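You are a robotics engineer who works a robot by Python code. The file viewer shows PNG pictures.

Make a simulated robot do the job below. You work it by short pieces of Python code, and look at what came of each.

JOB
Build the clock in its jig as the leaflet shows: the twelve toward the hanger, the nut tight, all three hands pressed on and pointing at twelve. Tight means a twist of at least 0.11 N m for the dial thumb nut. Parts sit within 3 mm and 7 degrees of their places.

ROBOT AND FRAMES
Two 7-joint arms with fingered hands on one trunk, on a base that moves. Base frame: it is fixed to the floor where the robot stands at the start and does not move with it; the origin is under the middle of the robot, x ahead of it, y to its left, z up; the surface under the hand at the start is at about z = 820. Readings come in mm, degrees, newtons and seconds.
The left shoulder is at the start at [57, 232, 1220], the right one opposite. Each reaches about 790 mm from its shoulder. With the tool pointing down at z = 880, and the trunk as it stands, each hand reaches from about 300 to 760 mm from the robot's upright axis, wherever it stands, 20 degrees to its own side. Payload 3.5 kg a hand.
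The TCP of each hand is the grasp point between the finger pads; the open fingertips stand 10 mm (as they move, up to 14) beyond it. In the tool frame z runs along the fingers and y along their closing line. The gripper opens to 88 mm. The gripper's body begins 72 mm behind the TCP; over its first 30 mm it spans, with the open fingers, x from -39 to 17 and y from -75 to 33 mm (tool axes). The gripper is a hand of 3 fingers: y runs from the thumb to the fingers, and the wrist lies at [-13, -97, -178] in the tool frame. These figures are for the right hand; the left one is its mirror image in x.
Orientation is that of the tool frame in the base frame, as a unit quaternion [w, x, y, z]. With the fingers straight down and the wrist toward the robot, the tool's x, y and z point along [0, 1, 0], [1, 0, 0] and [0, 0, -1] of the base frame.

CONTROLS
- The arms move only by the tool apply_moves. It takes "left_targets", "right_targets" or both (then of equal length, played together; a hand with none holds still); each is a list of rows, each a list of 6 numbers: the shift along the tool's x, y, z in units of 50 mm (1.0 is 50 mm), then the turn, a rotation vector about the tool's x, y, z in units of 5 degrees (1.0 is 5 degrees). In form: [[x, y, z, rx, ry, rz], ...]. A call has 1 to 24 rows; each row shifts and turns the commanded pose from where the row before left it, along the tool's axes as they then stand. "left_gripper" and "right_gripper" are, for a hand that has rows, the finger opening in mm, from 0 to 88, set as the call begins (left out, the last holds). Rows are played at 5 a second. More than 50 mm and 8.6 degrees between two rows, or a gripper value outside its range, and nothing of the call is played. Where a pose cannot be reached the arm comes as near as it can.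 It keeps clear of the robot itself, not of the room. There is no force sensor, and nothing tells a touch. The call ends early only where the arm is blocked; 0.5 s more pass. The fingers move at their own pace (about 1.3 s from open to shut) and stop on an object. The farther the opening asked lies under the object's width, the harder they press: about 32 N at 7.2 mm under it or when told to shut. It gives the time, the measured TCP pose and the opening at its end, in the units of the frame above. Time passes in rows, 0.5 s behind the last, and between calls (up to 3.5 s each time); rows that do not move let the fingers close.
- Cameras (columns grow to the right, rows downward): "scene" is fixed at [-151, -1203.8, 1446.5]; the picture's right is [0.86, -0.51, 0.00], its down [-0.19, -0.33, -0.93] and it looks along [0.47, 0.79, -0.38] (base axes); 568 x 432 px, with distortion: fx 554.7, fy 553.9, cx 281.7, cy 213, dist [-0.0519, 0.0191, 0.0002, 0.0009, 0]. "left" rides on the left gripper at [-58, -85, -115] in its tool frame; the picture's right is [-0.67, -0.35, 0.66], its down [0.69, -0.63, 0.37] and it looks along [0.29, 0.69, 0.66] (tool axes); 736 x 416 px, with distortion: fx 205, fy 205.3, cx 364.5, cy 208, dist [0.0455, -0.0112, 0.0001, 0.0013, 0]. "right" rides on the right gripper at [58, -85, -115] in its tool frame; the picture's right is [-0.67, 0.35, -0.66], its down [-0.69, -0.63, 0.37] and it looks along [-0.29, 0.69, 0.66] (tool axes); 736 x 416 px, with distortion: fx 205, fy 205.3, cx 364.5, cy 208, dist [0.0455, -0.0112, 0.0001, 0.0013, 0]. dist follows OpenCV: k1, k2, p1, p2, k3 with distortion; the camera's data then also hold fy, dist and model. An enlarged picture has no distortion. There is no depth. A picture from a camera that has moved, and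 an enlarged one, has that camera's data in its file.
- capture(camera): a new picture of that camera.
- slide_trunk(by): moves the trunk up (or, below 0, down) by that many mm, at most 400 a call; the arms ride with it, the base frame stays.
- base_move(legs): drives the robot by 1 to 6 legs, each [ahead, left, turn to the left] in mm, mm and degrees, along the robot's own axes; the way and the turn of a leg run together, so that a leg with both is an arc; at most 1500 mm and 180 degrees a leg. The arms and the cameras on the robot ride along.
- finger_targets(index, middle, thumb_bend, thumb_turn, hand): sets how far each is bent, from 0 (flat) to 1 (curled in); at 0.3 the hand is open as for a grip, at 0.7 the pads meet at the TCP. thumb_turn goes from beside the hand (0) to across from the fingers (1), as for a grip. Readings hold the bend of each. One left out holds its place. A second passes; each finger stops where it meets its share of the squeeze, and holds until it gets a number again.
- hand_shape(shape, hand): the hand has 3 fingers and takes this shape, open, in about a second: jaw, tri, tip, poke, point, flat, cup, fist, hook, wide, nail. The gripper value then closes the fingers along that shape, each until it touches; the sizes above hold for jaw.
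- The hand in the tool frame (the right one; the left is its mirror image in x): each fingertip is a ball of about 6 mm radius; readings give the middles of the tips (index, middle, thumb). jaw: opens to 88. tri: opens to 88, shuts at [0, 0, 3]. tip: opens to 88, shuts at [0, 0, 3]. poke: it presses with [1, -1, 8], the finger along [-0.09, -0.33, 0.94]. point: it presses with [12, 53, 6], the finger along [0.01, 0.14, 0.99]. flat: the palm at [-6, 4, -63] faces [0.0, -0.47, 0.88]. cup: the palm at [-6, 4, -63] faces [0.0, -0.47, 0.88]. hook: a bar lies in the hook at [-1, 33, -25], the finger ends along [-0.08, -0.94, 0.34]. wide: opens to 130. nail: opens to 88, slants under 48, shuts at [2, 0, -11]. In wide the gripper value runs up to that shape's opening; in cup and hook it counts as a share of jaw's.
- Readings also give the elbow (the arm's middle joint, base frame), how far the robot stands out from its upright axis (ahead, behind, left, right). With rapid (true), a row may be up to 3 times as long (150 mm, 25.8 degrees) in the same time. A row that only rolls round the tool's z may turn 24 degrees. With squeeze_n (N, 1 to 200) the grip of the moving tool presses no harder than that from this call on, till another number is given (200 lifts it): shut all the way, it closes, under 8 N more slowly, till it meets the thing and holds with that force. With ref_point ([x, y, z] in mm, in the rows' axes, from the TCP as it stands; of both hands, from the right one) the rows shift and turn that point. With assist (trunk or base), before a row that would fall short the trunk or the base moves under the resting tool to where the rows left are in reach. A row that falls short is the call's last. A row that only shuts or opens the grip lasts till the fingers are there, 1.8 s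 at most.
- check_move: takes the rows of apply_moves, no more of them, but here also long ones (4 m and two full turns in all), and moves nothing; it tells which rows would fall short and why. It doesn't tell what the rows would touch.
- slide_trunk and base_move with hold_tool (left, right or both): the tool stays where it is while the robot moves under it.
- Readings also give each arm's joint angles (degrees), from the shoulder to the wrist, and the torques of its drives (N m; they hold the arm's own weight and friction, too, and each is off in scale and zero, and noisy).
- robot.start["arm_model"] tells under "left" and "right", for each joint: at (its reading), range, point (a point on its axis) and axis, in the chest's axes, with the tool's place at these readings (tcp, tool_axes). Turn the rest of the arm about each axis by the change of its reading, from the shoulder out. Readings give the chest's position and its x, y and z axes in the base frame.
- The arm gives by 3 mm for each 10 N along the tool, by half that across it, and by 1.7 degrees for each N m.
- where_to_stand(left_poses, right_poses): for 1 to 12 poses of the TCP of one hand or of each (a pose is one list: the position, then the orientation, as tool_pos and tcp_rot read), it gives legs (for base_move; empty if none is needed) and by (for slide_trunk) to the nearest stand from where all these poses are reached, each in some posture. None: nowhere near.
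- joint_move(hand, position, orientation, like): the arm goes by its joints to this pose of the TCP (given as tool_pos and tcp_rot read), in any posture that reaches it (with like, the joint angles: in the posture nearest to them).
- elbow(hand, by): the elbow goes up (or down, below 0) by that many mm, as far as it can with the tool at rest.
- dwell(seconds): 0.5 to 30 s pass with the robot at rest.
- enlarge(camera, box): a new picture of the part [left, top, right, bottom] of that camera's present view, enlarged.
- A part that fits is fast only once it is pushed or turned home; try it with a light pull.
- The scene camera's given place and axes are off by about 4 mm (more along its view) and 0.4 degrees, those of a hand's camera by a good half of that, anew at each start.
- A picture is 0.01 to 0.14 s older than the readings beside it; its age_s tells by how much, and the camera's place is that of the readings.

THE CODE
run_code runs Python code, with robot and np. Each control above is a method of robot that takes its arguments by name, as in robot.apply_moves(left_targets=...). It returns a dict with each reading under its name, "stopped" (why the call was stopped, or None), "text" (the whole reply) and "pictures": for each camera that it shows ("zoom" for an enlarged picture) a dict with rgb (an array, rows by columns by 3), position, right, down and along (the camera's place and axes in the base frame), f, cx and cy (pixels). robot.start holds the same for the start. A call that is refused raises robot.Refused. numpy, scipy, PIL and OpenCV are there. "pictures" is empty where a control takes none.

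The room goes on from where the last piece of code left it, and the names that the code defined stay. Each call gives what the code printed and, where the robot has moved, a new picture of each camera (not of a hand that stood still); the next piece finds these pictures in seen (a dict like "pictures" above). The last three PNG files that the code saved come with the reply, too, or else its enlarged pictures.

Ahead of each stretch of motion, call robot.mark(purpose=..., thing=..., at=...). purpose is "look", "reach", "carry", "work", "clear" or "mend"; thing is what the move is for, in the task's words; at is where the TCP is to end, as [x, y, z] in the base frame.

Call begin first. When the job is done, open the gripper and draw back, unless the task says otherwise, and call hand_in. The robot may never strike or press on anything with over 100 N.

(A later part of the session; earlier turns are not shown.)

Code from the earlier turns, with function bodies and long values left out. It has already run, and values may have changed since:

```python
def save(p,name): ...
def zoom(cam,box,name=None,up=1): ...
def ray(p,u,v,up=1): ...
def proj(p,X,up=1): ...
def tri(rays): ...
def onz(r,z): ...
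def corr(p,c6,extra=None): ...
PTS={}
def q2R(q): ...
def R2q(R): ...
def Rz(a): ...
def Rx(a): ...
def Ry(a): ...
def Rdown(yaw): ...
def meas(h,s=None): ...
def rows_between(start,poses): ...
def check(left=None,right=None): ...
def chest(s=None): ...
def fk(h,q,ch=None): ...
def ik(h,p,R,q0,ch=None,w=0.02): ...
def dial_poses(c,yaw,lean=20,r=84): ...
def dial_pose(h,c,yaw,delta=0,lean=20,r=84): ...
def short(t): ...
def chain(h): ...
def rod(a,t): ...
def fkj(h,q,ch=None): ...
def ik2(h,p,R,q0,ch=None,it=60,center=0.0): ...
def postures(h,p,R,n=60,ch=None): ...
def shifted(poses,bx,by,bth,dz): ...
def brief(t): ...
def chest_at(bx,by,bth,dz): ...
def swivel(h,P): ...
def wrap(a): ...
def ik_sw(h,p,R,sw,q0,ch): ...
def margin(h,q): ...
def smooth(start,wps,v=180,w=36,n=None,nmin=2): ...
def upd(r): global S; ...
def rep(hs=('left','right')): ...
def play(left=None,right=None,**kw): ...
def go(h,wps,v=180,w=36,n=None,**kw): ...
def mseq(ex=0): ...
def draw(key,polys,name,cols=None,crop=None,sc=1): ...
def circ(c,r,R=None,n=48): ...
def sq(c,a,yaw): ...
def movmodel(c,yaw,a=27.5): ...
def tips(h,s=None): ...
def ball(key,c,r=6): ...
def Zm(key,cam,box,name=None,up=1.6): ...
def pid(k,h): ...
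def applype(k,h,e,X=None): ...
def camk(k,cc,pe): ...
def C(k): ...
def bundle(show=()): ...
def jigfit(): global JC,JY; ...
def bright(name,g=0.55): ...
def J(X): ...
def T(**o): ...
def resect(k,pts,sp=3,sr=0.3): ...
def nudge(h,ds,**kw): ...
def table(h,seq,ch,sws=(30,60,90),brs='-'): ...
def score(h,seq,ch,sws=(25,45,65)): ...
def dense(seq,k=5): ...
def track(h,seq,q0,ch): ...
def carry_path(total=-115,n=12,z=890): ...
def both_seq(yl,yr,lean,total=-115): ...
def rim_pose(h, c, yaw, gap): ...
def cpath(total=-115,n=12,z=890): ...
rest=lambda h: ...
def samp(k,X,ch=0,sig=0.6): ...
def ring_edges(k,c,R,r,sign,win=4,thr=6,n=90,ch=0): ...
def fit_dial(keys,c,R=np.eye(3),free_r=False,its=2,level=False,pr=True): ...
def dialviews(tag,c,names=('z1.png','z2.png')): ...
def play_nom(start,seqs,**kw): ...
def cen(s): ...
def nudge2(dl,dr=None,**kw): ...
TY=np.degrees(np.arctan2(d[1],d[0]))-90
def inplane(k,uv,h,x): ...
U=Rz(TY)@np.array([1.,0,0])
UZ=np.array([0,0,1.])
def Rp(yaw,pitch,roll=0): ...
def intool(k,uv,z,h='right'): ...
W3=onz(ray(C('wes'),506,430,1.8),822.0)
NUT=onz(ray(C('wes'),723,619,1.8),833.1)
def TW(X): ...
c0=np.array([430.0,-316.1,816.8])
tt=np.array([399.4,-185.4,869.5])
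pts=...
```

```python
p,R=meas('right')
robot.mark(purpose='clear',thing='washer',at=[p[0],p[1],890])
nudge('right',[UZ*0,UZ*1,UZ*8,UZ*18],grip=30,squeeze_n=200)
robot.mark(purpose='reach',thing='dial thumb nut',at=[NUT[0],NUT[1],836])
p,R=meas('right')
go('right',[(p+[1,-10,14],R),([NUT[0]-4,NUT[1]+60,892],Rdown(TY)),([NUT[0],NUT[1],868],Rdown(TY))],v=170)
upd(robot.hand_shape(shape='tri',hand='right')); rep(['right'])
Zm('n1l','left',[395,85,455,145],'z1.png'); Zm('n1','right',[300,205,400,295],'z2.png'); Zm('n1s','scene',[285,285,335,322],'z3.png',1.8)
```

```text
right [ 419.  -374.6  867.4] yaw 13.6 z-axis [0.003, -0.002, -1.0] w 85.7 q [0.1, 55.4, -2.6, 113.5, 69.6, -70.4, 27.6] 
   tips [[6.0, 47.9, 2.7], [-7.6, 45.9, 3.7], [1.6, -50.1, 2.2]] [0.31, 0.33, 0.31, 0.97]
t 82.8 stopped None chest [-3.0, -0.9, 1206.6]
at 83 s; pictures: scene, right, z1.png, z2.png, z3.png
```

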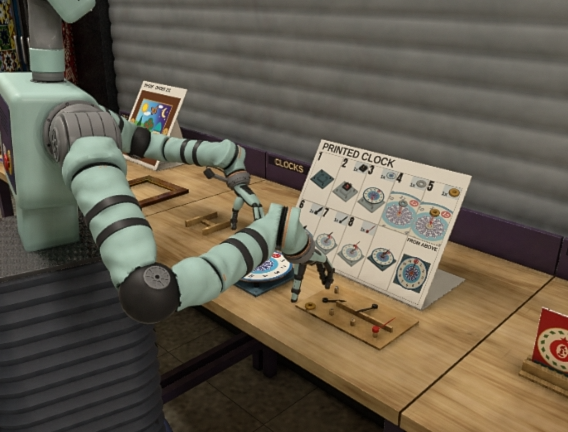

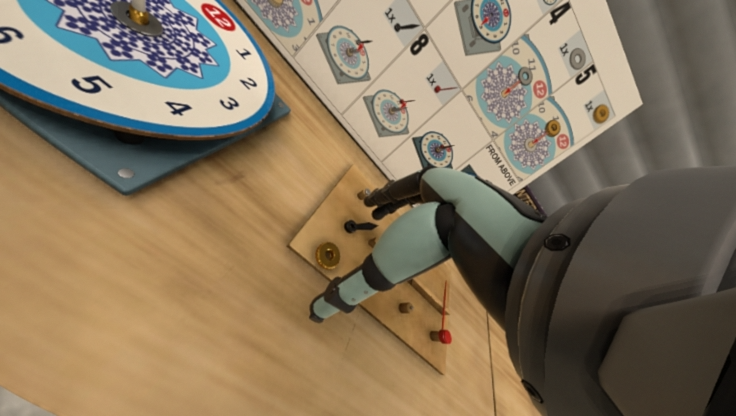

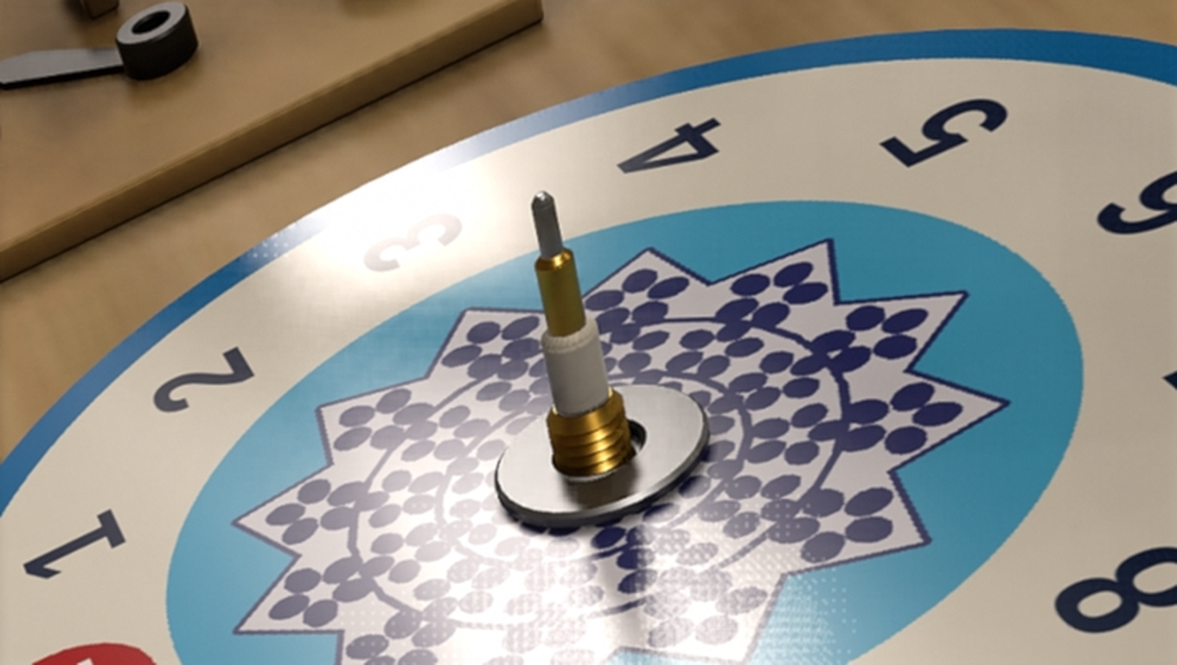

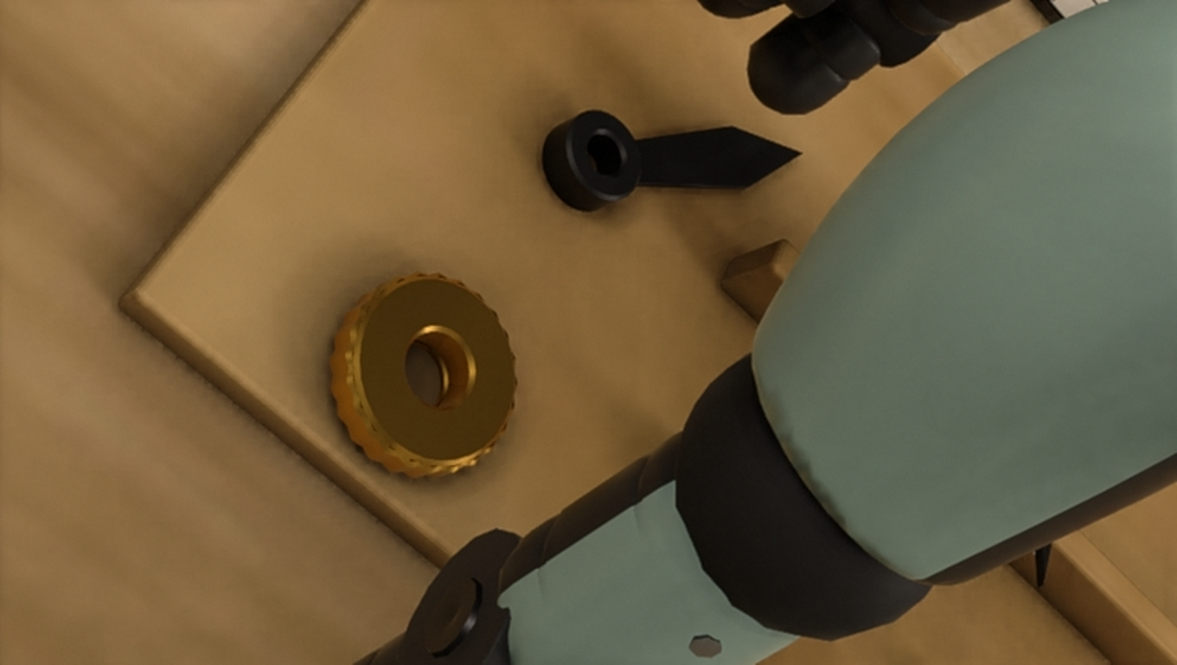

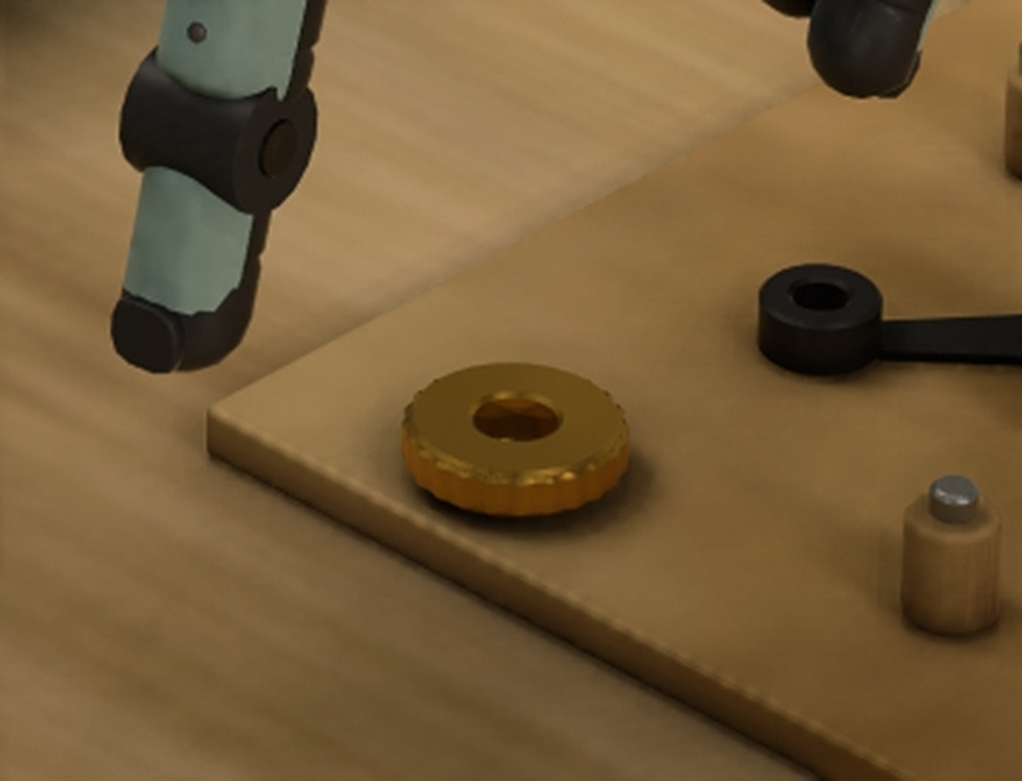

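```python
t=np.array([NUT[0],NUT[1],838.5])
go('right',[(t,Rdown(TY))],v=45,grip=35); rep(['right']); print('err',meas('right')[0]-t)
Zm('n2l','left',[385,55,435,100],None); Zm('n2','right',[320,195,400,285],None); Zm('n2s','scene',[285,285,335,322],None,1.8)
for i,k in enumerate(['n2l','n2','n2s']): draw(k,[ball(k,t) for t in tips('right')]+[circ(NUT,11)],'z%d.png'%(i+1))
```

```text
right [ 419.1 -374.5  838.5] yaw 14.2 z-axis [0.001, 0.002, -1.0] w 32.3 q [-0.2, 52.0, -4.0, 109.9, 66.8, -67.1, 22.8] 
   tips [[6.9, 21.6, 3.0], [-6.2, 20.6, 2.7], [0.6, -20.2, 1.8]] [0.57, 0.57, 0.56, 1.0]
t 84.3 stopped None chest [-3.0, -0.9, 1206.4]
err [ 0.01 -0.37  0.  ]
at 84 s; pictures: scene, right, z1.png, z2.png, z3.png
```

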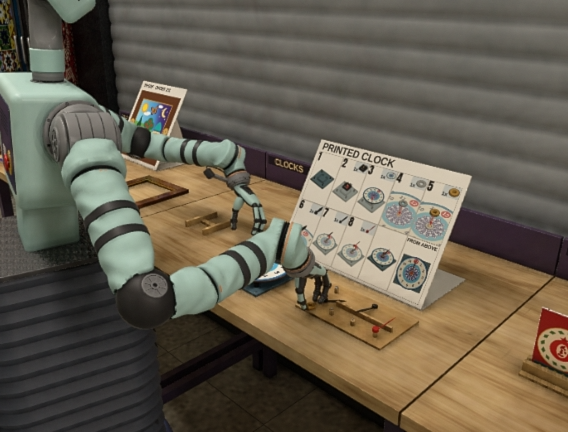

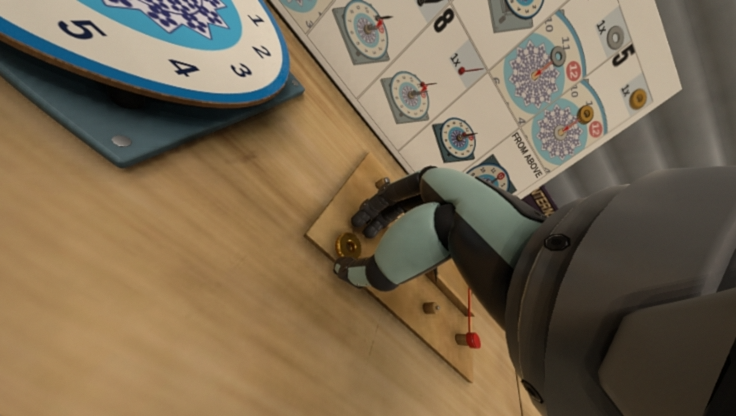

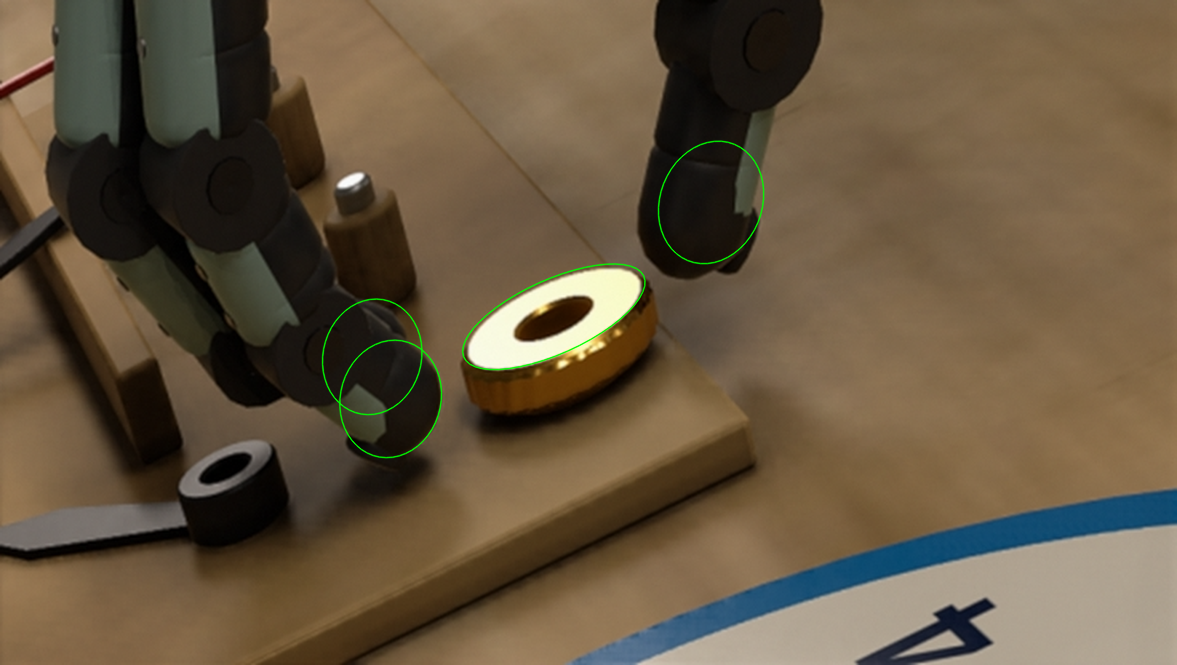

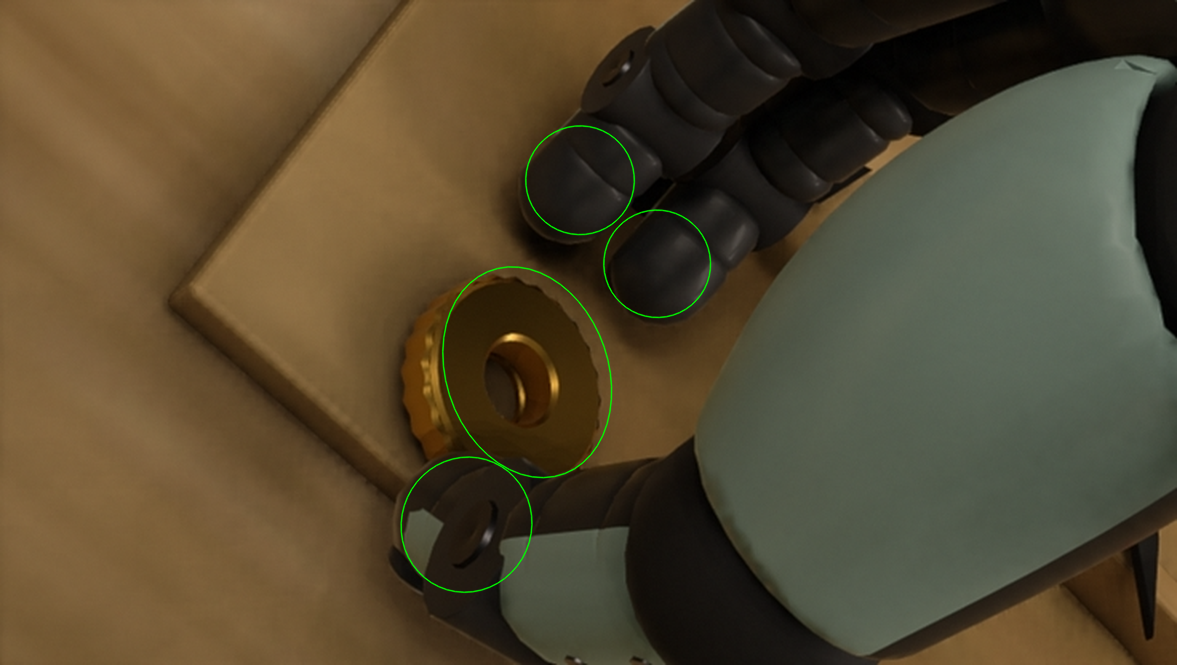

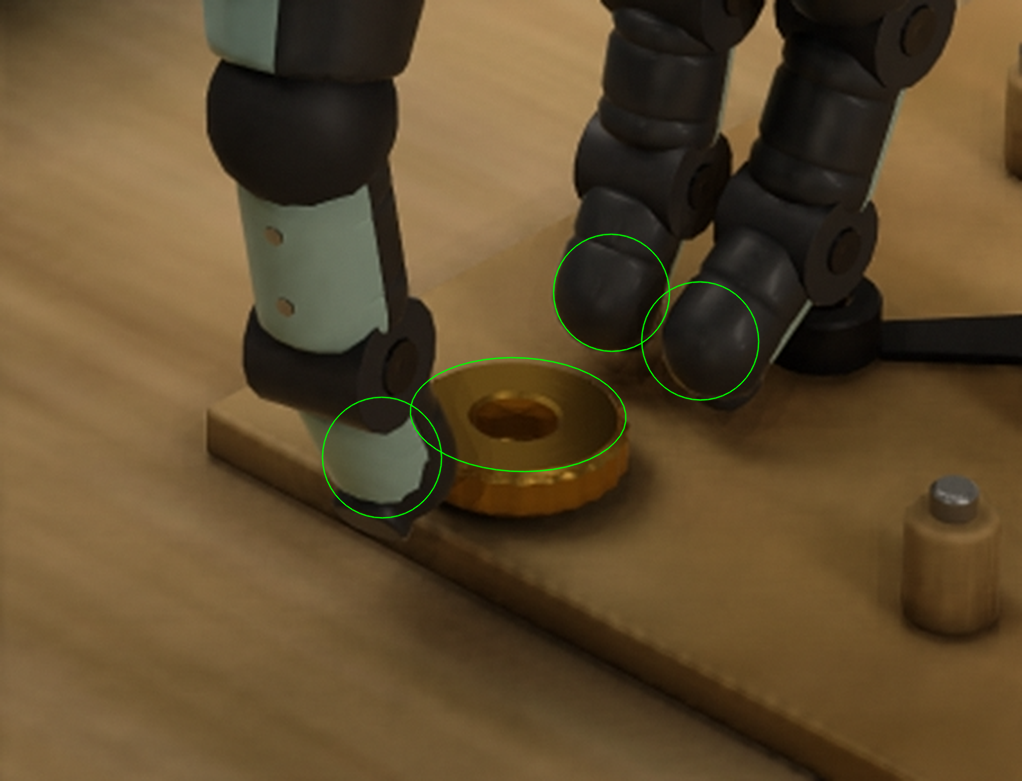

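```python
nudge('right',[-UZ*2,-UZ*1.5]); print(meas('right')[0])
upd(robot.apply_moves(right_targets=[[0]*6],right_gripper=0,squeeze_n=8)); rep(['right'])
Zm('n3l','left',[385,55,435,100],'z1.png'); Zm('n3','right',[320,195,400,285],'z2.png'); Zm('n3s','scene',[285,285,335,322],'z3.png',1.8); bright('z1.png',0.7)
```

```text
[ 419.4 -374.2  834.8]
right [ 419.6 -372.4  837. ] yaw 14.1 z-axis [0.009, 0.005, -1.0] w 15.7 q [-0.5, 51.7, -4.1, 109.7, 66.4, -66.4, 22.4] 
   tips [[8.2, 10.9, 3.8], [-6.2, 15.0, 2.5], [0.3, -18.1, 2.6]] [0.63, 0.62, 0.6, 1.0]
t 86.3 stopped None chest [-2.7, -0.4, 1205.3]
at 86 s; pictures: scene, right, z2.png, z3.png, z1.png
```

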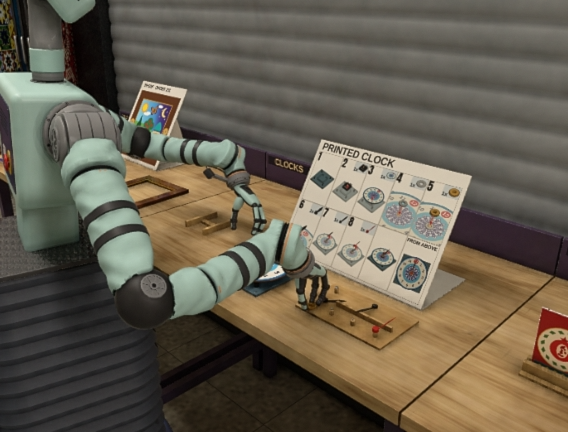

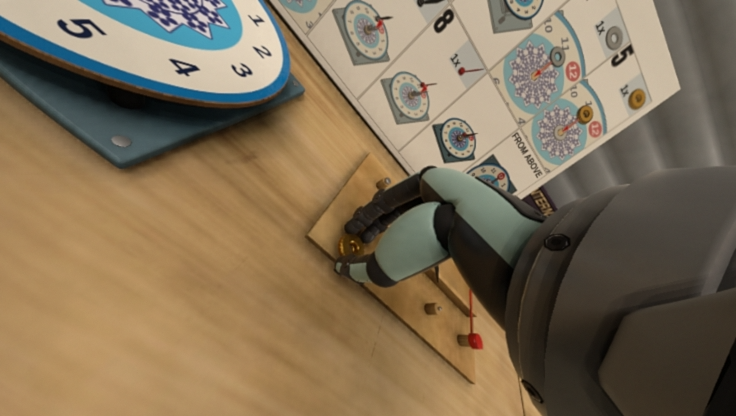

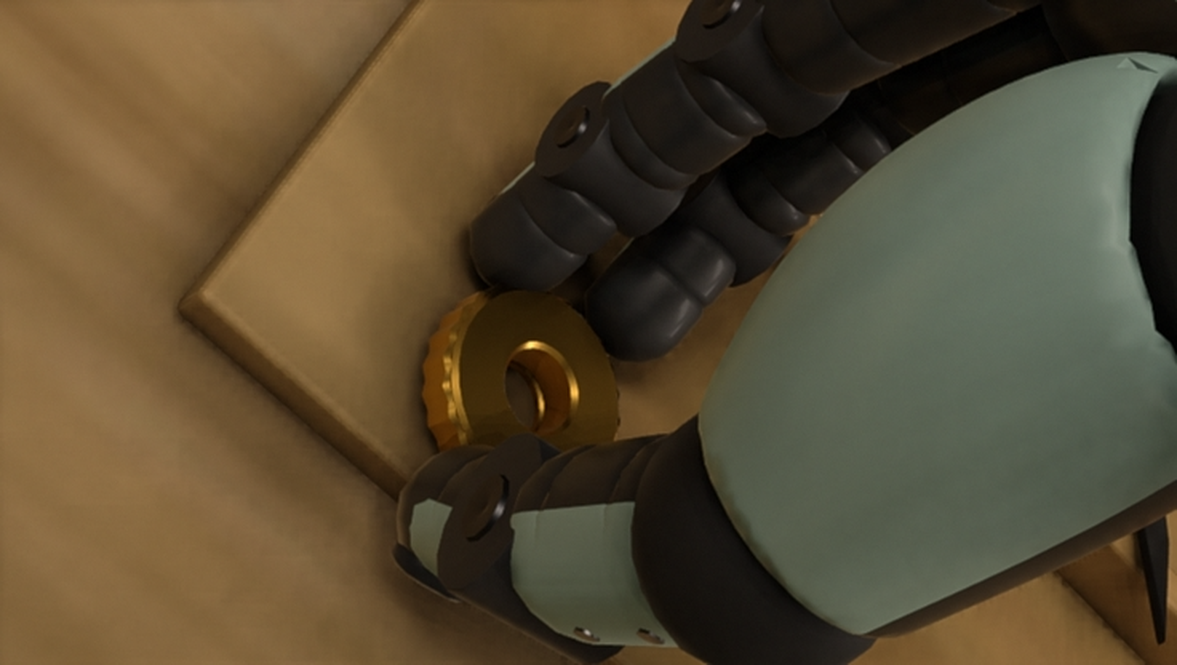

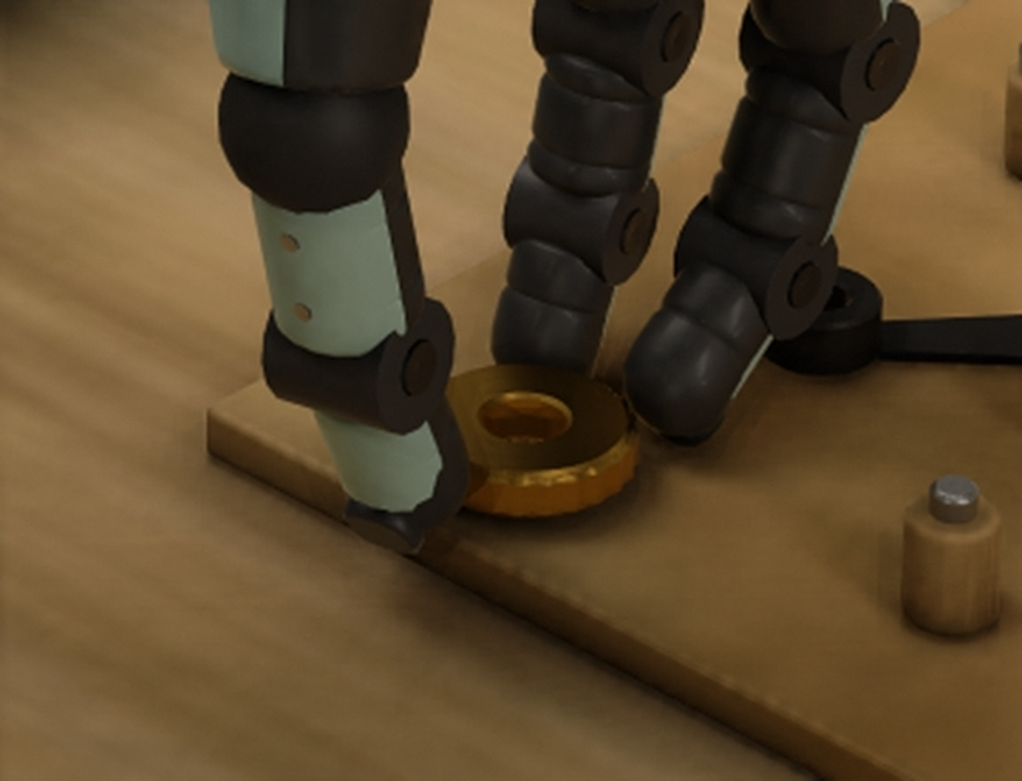

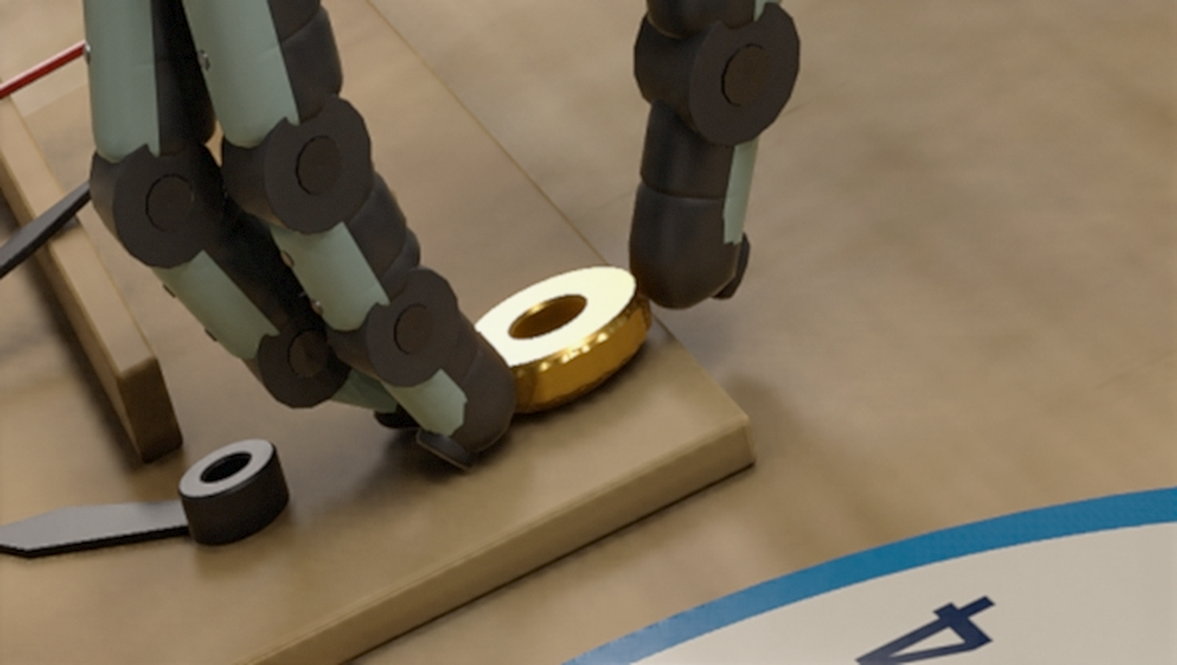

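```python
resect('n3l',[('n3l',PTS['hourhub'],(226,466)),('n3l',PTS['railL_near'],(150,358)),('n3l',PTS['railL_nb'],(182,443))],sp=1.5,sr=0.1)
N3=onz(ray(C('n3s'),524,415,1.8),NUT[2]); print('nut',N3,T(n3s=(524,415),n3l=(548,317)))
resect('n3',[('n3',N3,(543,387))],sp=1.5,sr=0.05)
for n_,o in {'idx':dict(n3l=(463,400),n3s=(548,325),n3=(527,237)),'mid':dict(n3s=(682,376),n3=(641,305)),'th':dict(n3l=(684,248),n3s=(410,470),n3=(462,515))}.items():
    X,e=T(**o); d=Rz(-TY)@(X-N3); print(n_,d,np.linalg.norm(d[:2]),e)
```

```text
n3l pose err [-0.17 -0.48  0.14  0.01 -0.01 -0.01] res [-0.7  -0.57  2.23  0.76 -1.52 -0.23]
nut [ 419.5  -374.68  833.1 ] (array([ 419.48, -374.65,  833.06]), array([0.04, 0.04]))
n3 pose err [ 1.05 -0.2   0.95 -0.   -0.    0.  ] res [ 0.13 -0.07]
idx [13.57  9.71 -0.06] 16.682704834433938 [0.42 0.82 0.44]
mid [17.29 -6.22  0.01] 18.377532460562094 [0.07 0.07]
th [-16.74   0.99   0.11] 16.771994134675978 [0.27 0.53 0.67]
at 86 s; pictures: none, as the robot has not moved
```

```python
nt=intool('n3',(543,387),3.0); print('nut in tool',nt)
c0=np.array([419.1,-374.5,835.0]); tt=np.r_[399.4,-182.4,0]-Rdown(TY)@np.r_[nt[:2],0]; tt[2]=884.5
robot.mark(purpose='carry',thing='dial thumb nut',at=[tt[0],tt[1],864])
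pts=[c0+[0,0,5],c0+[0,3,16],c0+[-2,16,32],c0+[-5,45,46],c0+[-9,85,55],c0+[-13,125,59],c0+[-17,160,60],tt+[1,-10,10.5],tt+[0,-1.5,9.5],tt+[0,0,6.5],tt+[0,0,2.5],tt]
nudge('right',list(np.diff(np.array([c0]+pts),axis=0))); rep(['right']); print(meas('right')[0]-tt)
Zm('n4l','left',[395,75,455,135],'z1.png'); Zm('n4','right',[315,205,400,285],'z2.png'); Zm('n4s','scene',[238,238,282,272],'z3.png',1.8)
```

```text
nut in tool [-0.83 -3.03  3.  ]
right [ 402.1 -179.4  882.4] yaw 14.2 z-axis [0.001, 0.002, -1.0] w 10.5 q [15.4, 38.3, -25.9, 129.1, 52.5, -99.3, 63.6] 
   tips [[7.0, 8.2, 3.8], [-7.4, 9.9, 3.3], [-1.5, -12.3, 2.3]] [0.69, 0.67, 0.64, 1.0]
t 89.2 stopped None chest [-2.4, -0.4, 1205.0]
[-0.04  1.47 -2.1 ]
at 89 s; pictures: scene, right, z1.png, z2.png, z3.png
```

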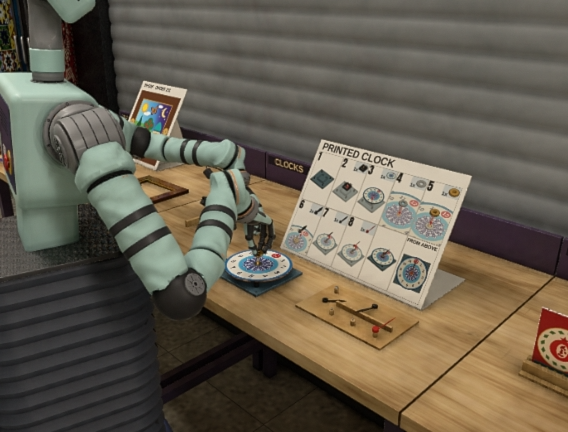

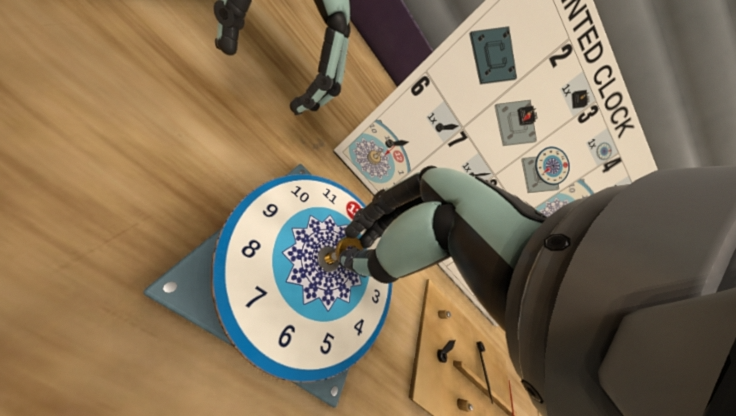

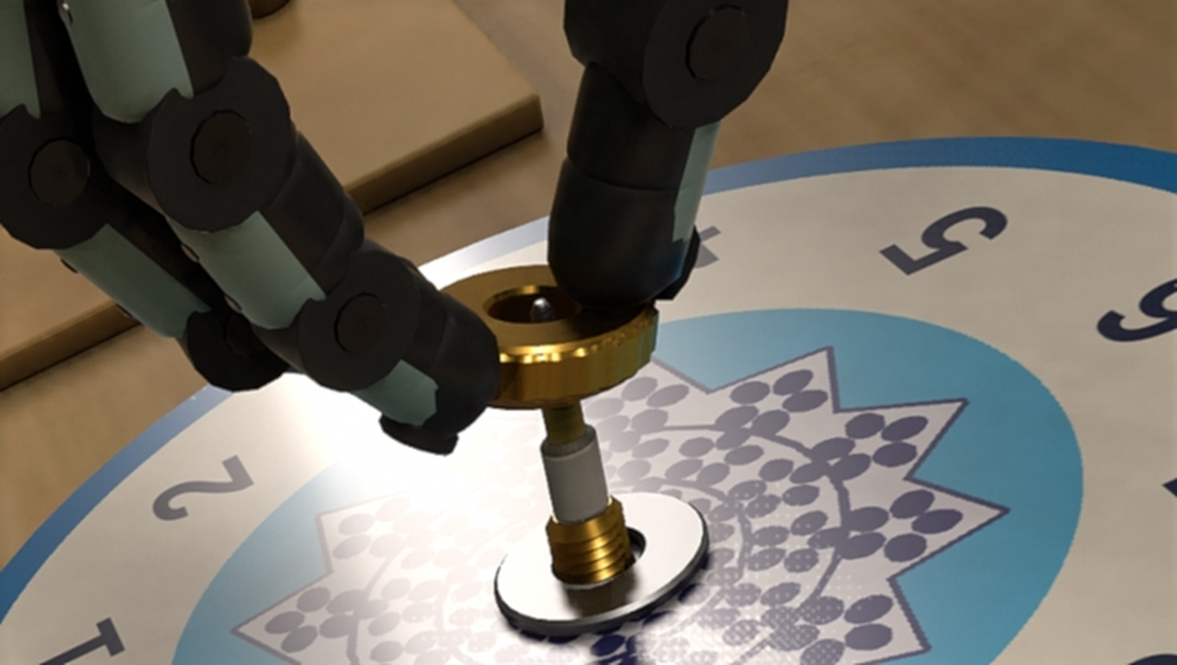

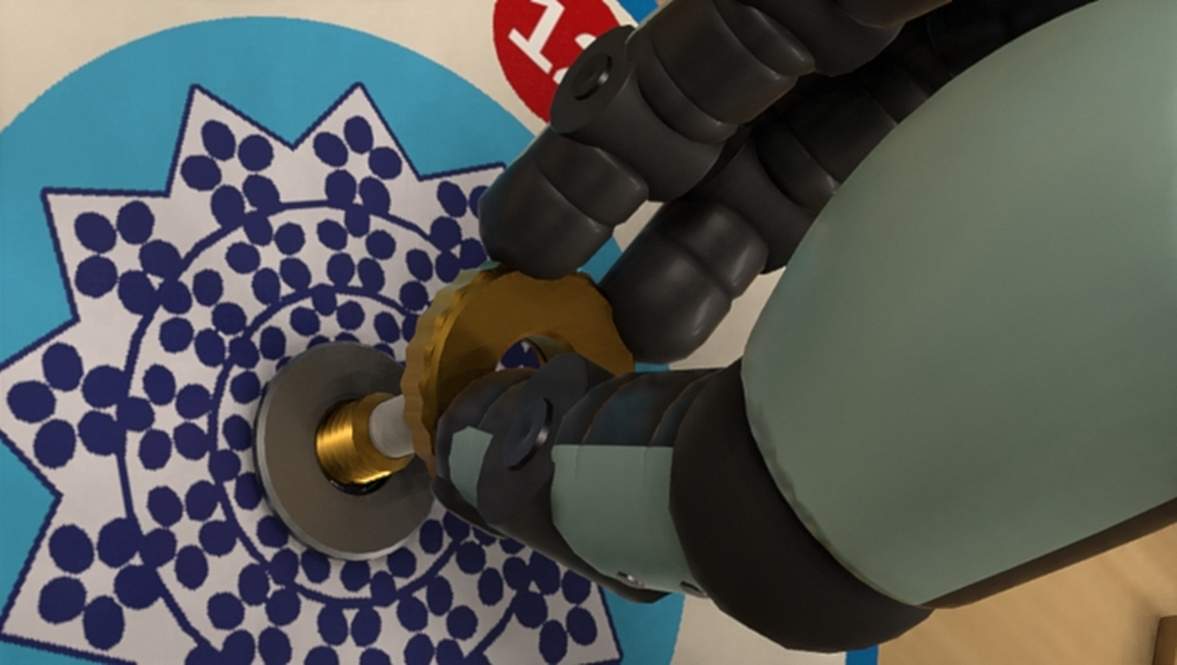

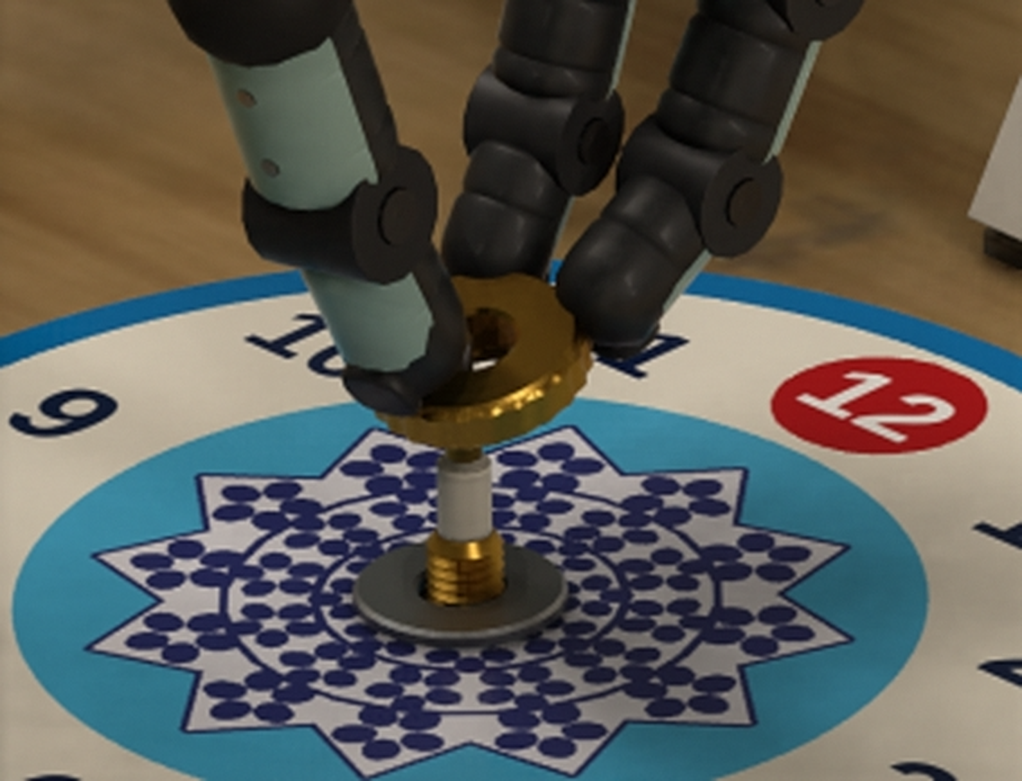

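```python
import inspect
Zm('l1','left',[395,65,465,145],'z1.png')
Zm('r1','right',[315,195,410,290],'z2.png')
Zm('s1','scene',[232,228,292,276],'z3.png',up=1.8)
rep(['right'])
```

```text
right [ 402.1 -179.4  882.4] yaw 14.2 z-axis [0.001, 0.002, -1.0] w 10.5 q [15.4, 38.3, -25.9, 129.1, 52.5, -99.3, 63.6] 
   tips [[7.0, 8.2, 3.8], [-7.4, 9.9, 3.3], [-1.5, -12.3, 2.3]] [0.69, 0.67, 0.64, 1.0]
t 89.2 stopped None chest [-2.4, -0.4, 1205.0]
at 89 s; pictures: z1.png, z2.png, z3.png
```

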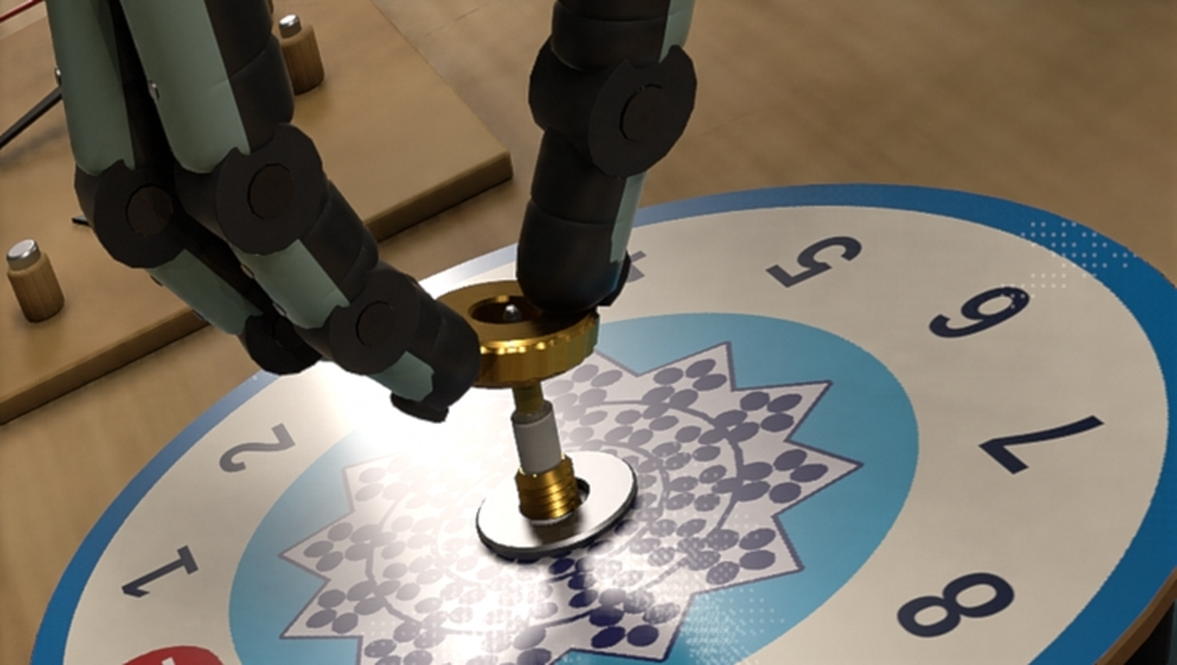

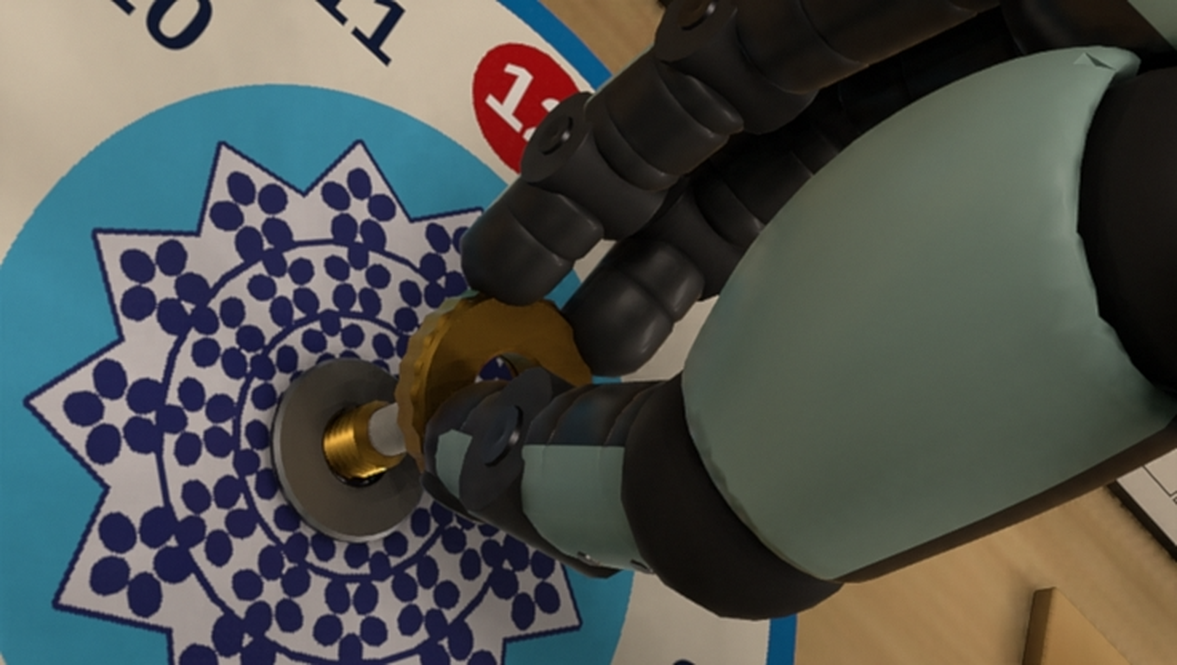

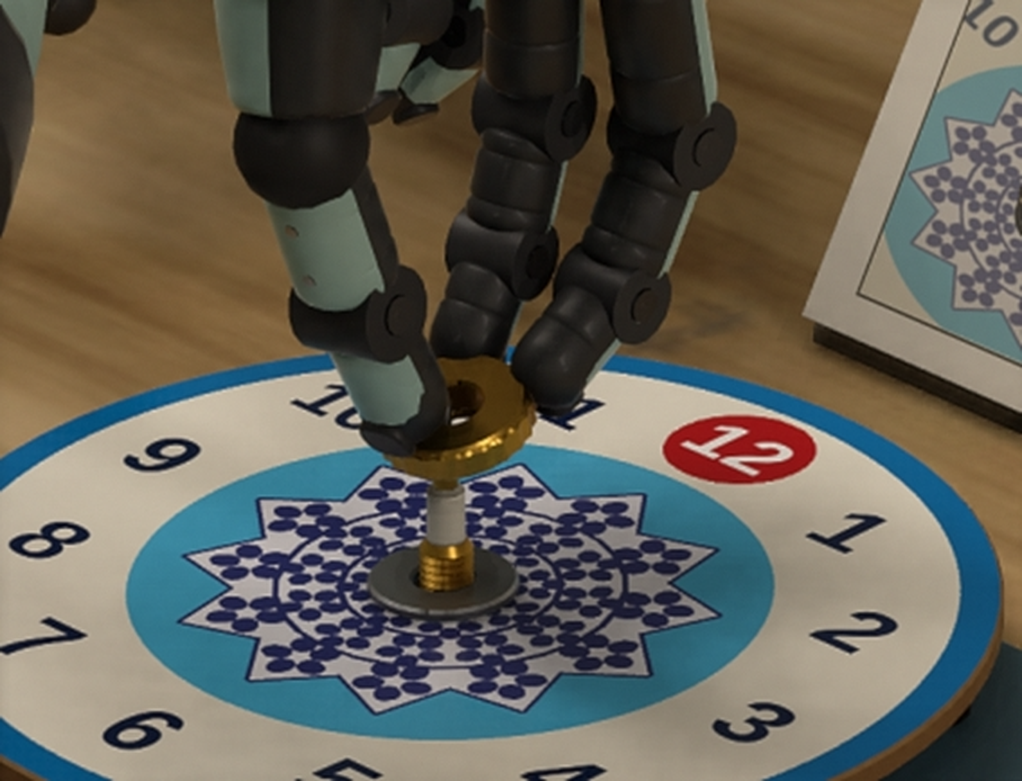

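```python
robot.mark(purpose='carry',thing='thumb nut',at=[400.5,-181,870])
go('right',[(np.array([401.6,-180,879]),Rdown(14)),(np.array([400.5,-181,870]),Rdown(14))],n=5,grip=33)
rep(['right'])
Zm('l1','left',[395,75,465,155],'z1.png')
Zm('r1','right',[315,195,410,290],'z2.png')
Zm('s1','scene',[232,228,292,276],'z3.png',up=1.8)
```

```text
right [ 401.4 -181.9  870. ] yaw 14.2 z-axis [0.001, 0.002, -1.0] w 34.3 q [13.9, 38.4, -26.6, 128.0, 49.9, -96.0, 61.9] 
   tips [[7.2, 21.7, 2.9], [-8.3, 21.7, 2.4], [-0.3, -22.0, 1.6]] [0.55, 0.56, 0.53, 1.0]
t 90.7 stopped None chest [-2.3, -0.4, 1205.0]
at 91 s; pictures: scene, right, z1.png, z2.png, z3.png
```

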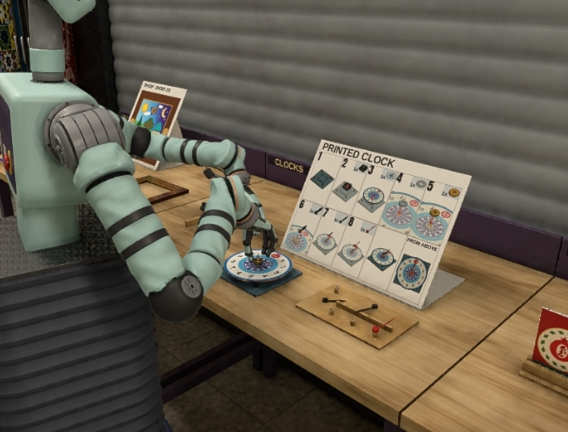

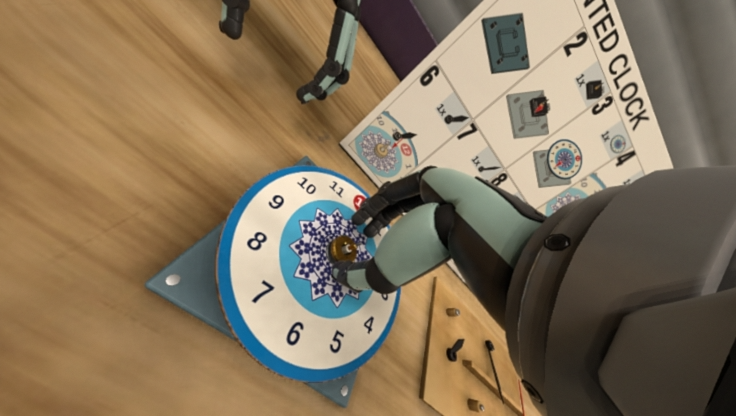

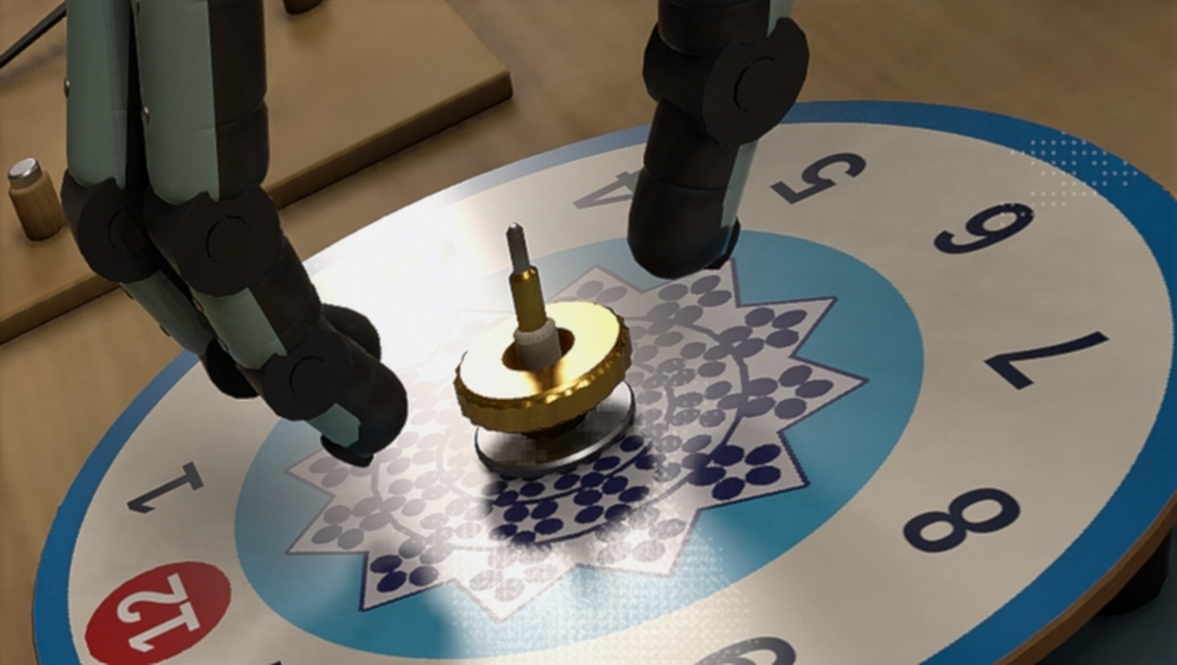

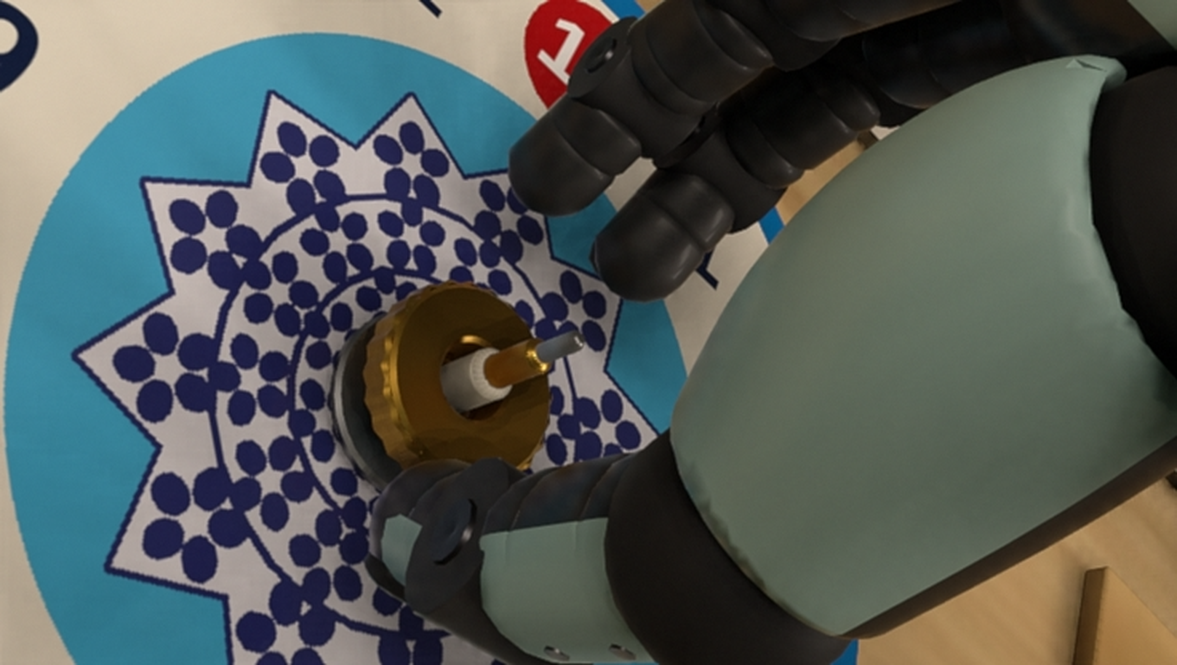

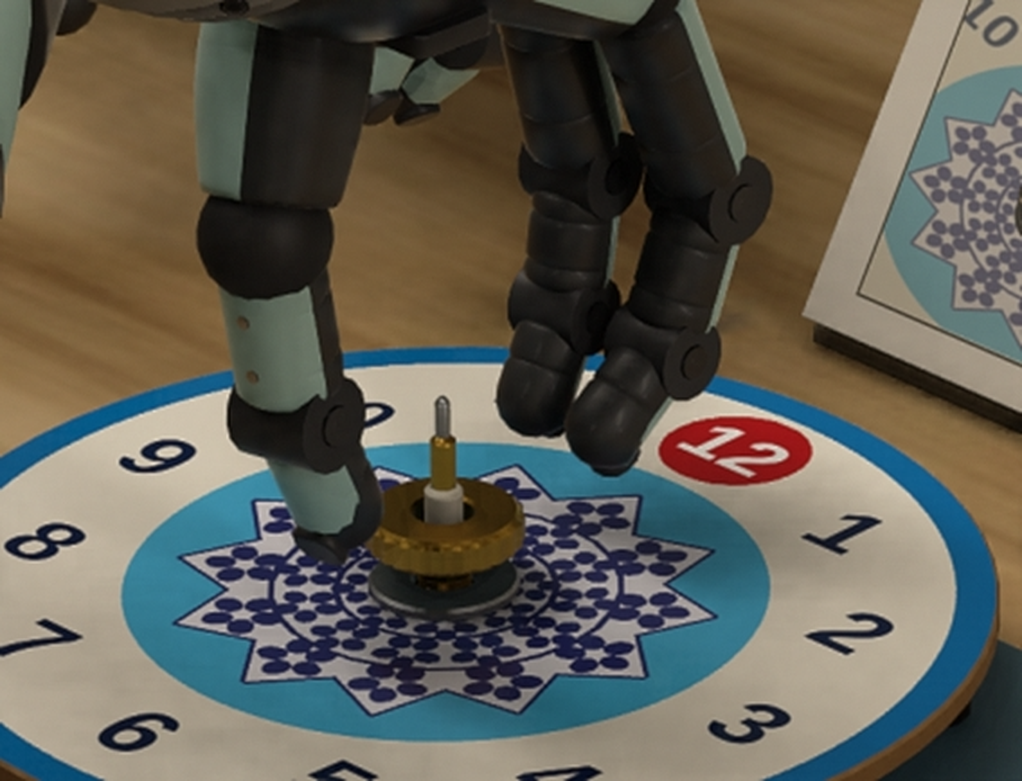

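```python
X,e=T(l1=(515,226),r1=(579,340),s1=(442,397)); print('pin',X,e)
print(T(l1=(515,226),s1=(442,397)), T(l1=(515,226),r1=(579,340)), T(r1=(579,340),s1=(442,397)))
print(tips('right'))
ax=X[:2]
for z in (860.5,):
    polys=[circ([*ax,z],11.75),circ([*ax,z-4.5],11.75),circ([*ax,z],4.2)]
    for k,n in (('l1','z1.png'),('r1','z2.png'),('s1','z3.png')):
        draw(k,polys+[ball(k,t) for t in tips('right')],n)
```

```text
pin [ 398.93 -182.12  878.34] [0.11 0.17 0.2 ]
(array([ 398.94, -182.27,  878.4 ]), array([0.12, 0.12])) (array([ 398.78, -182.01,  878.4 ]), array([0.08, 0.08])) (array([ 399.06, -182.07,  878.22]), array([0.16, 0.16]))
[[ 420.67 -169.59  867.14]
 [ 424.48 -184.61  867.62]
 [ 380.15 -187.59  868.36]]
at 91 s; pictures: z1.png, z2.png, z3.png
```

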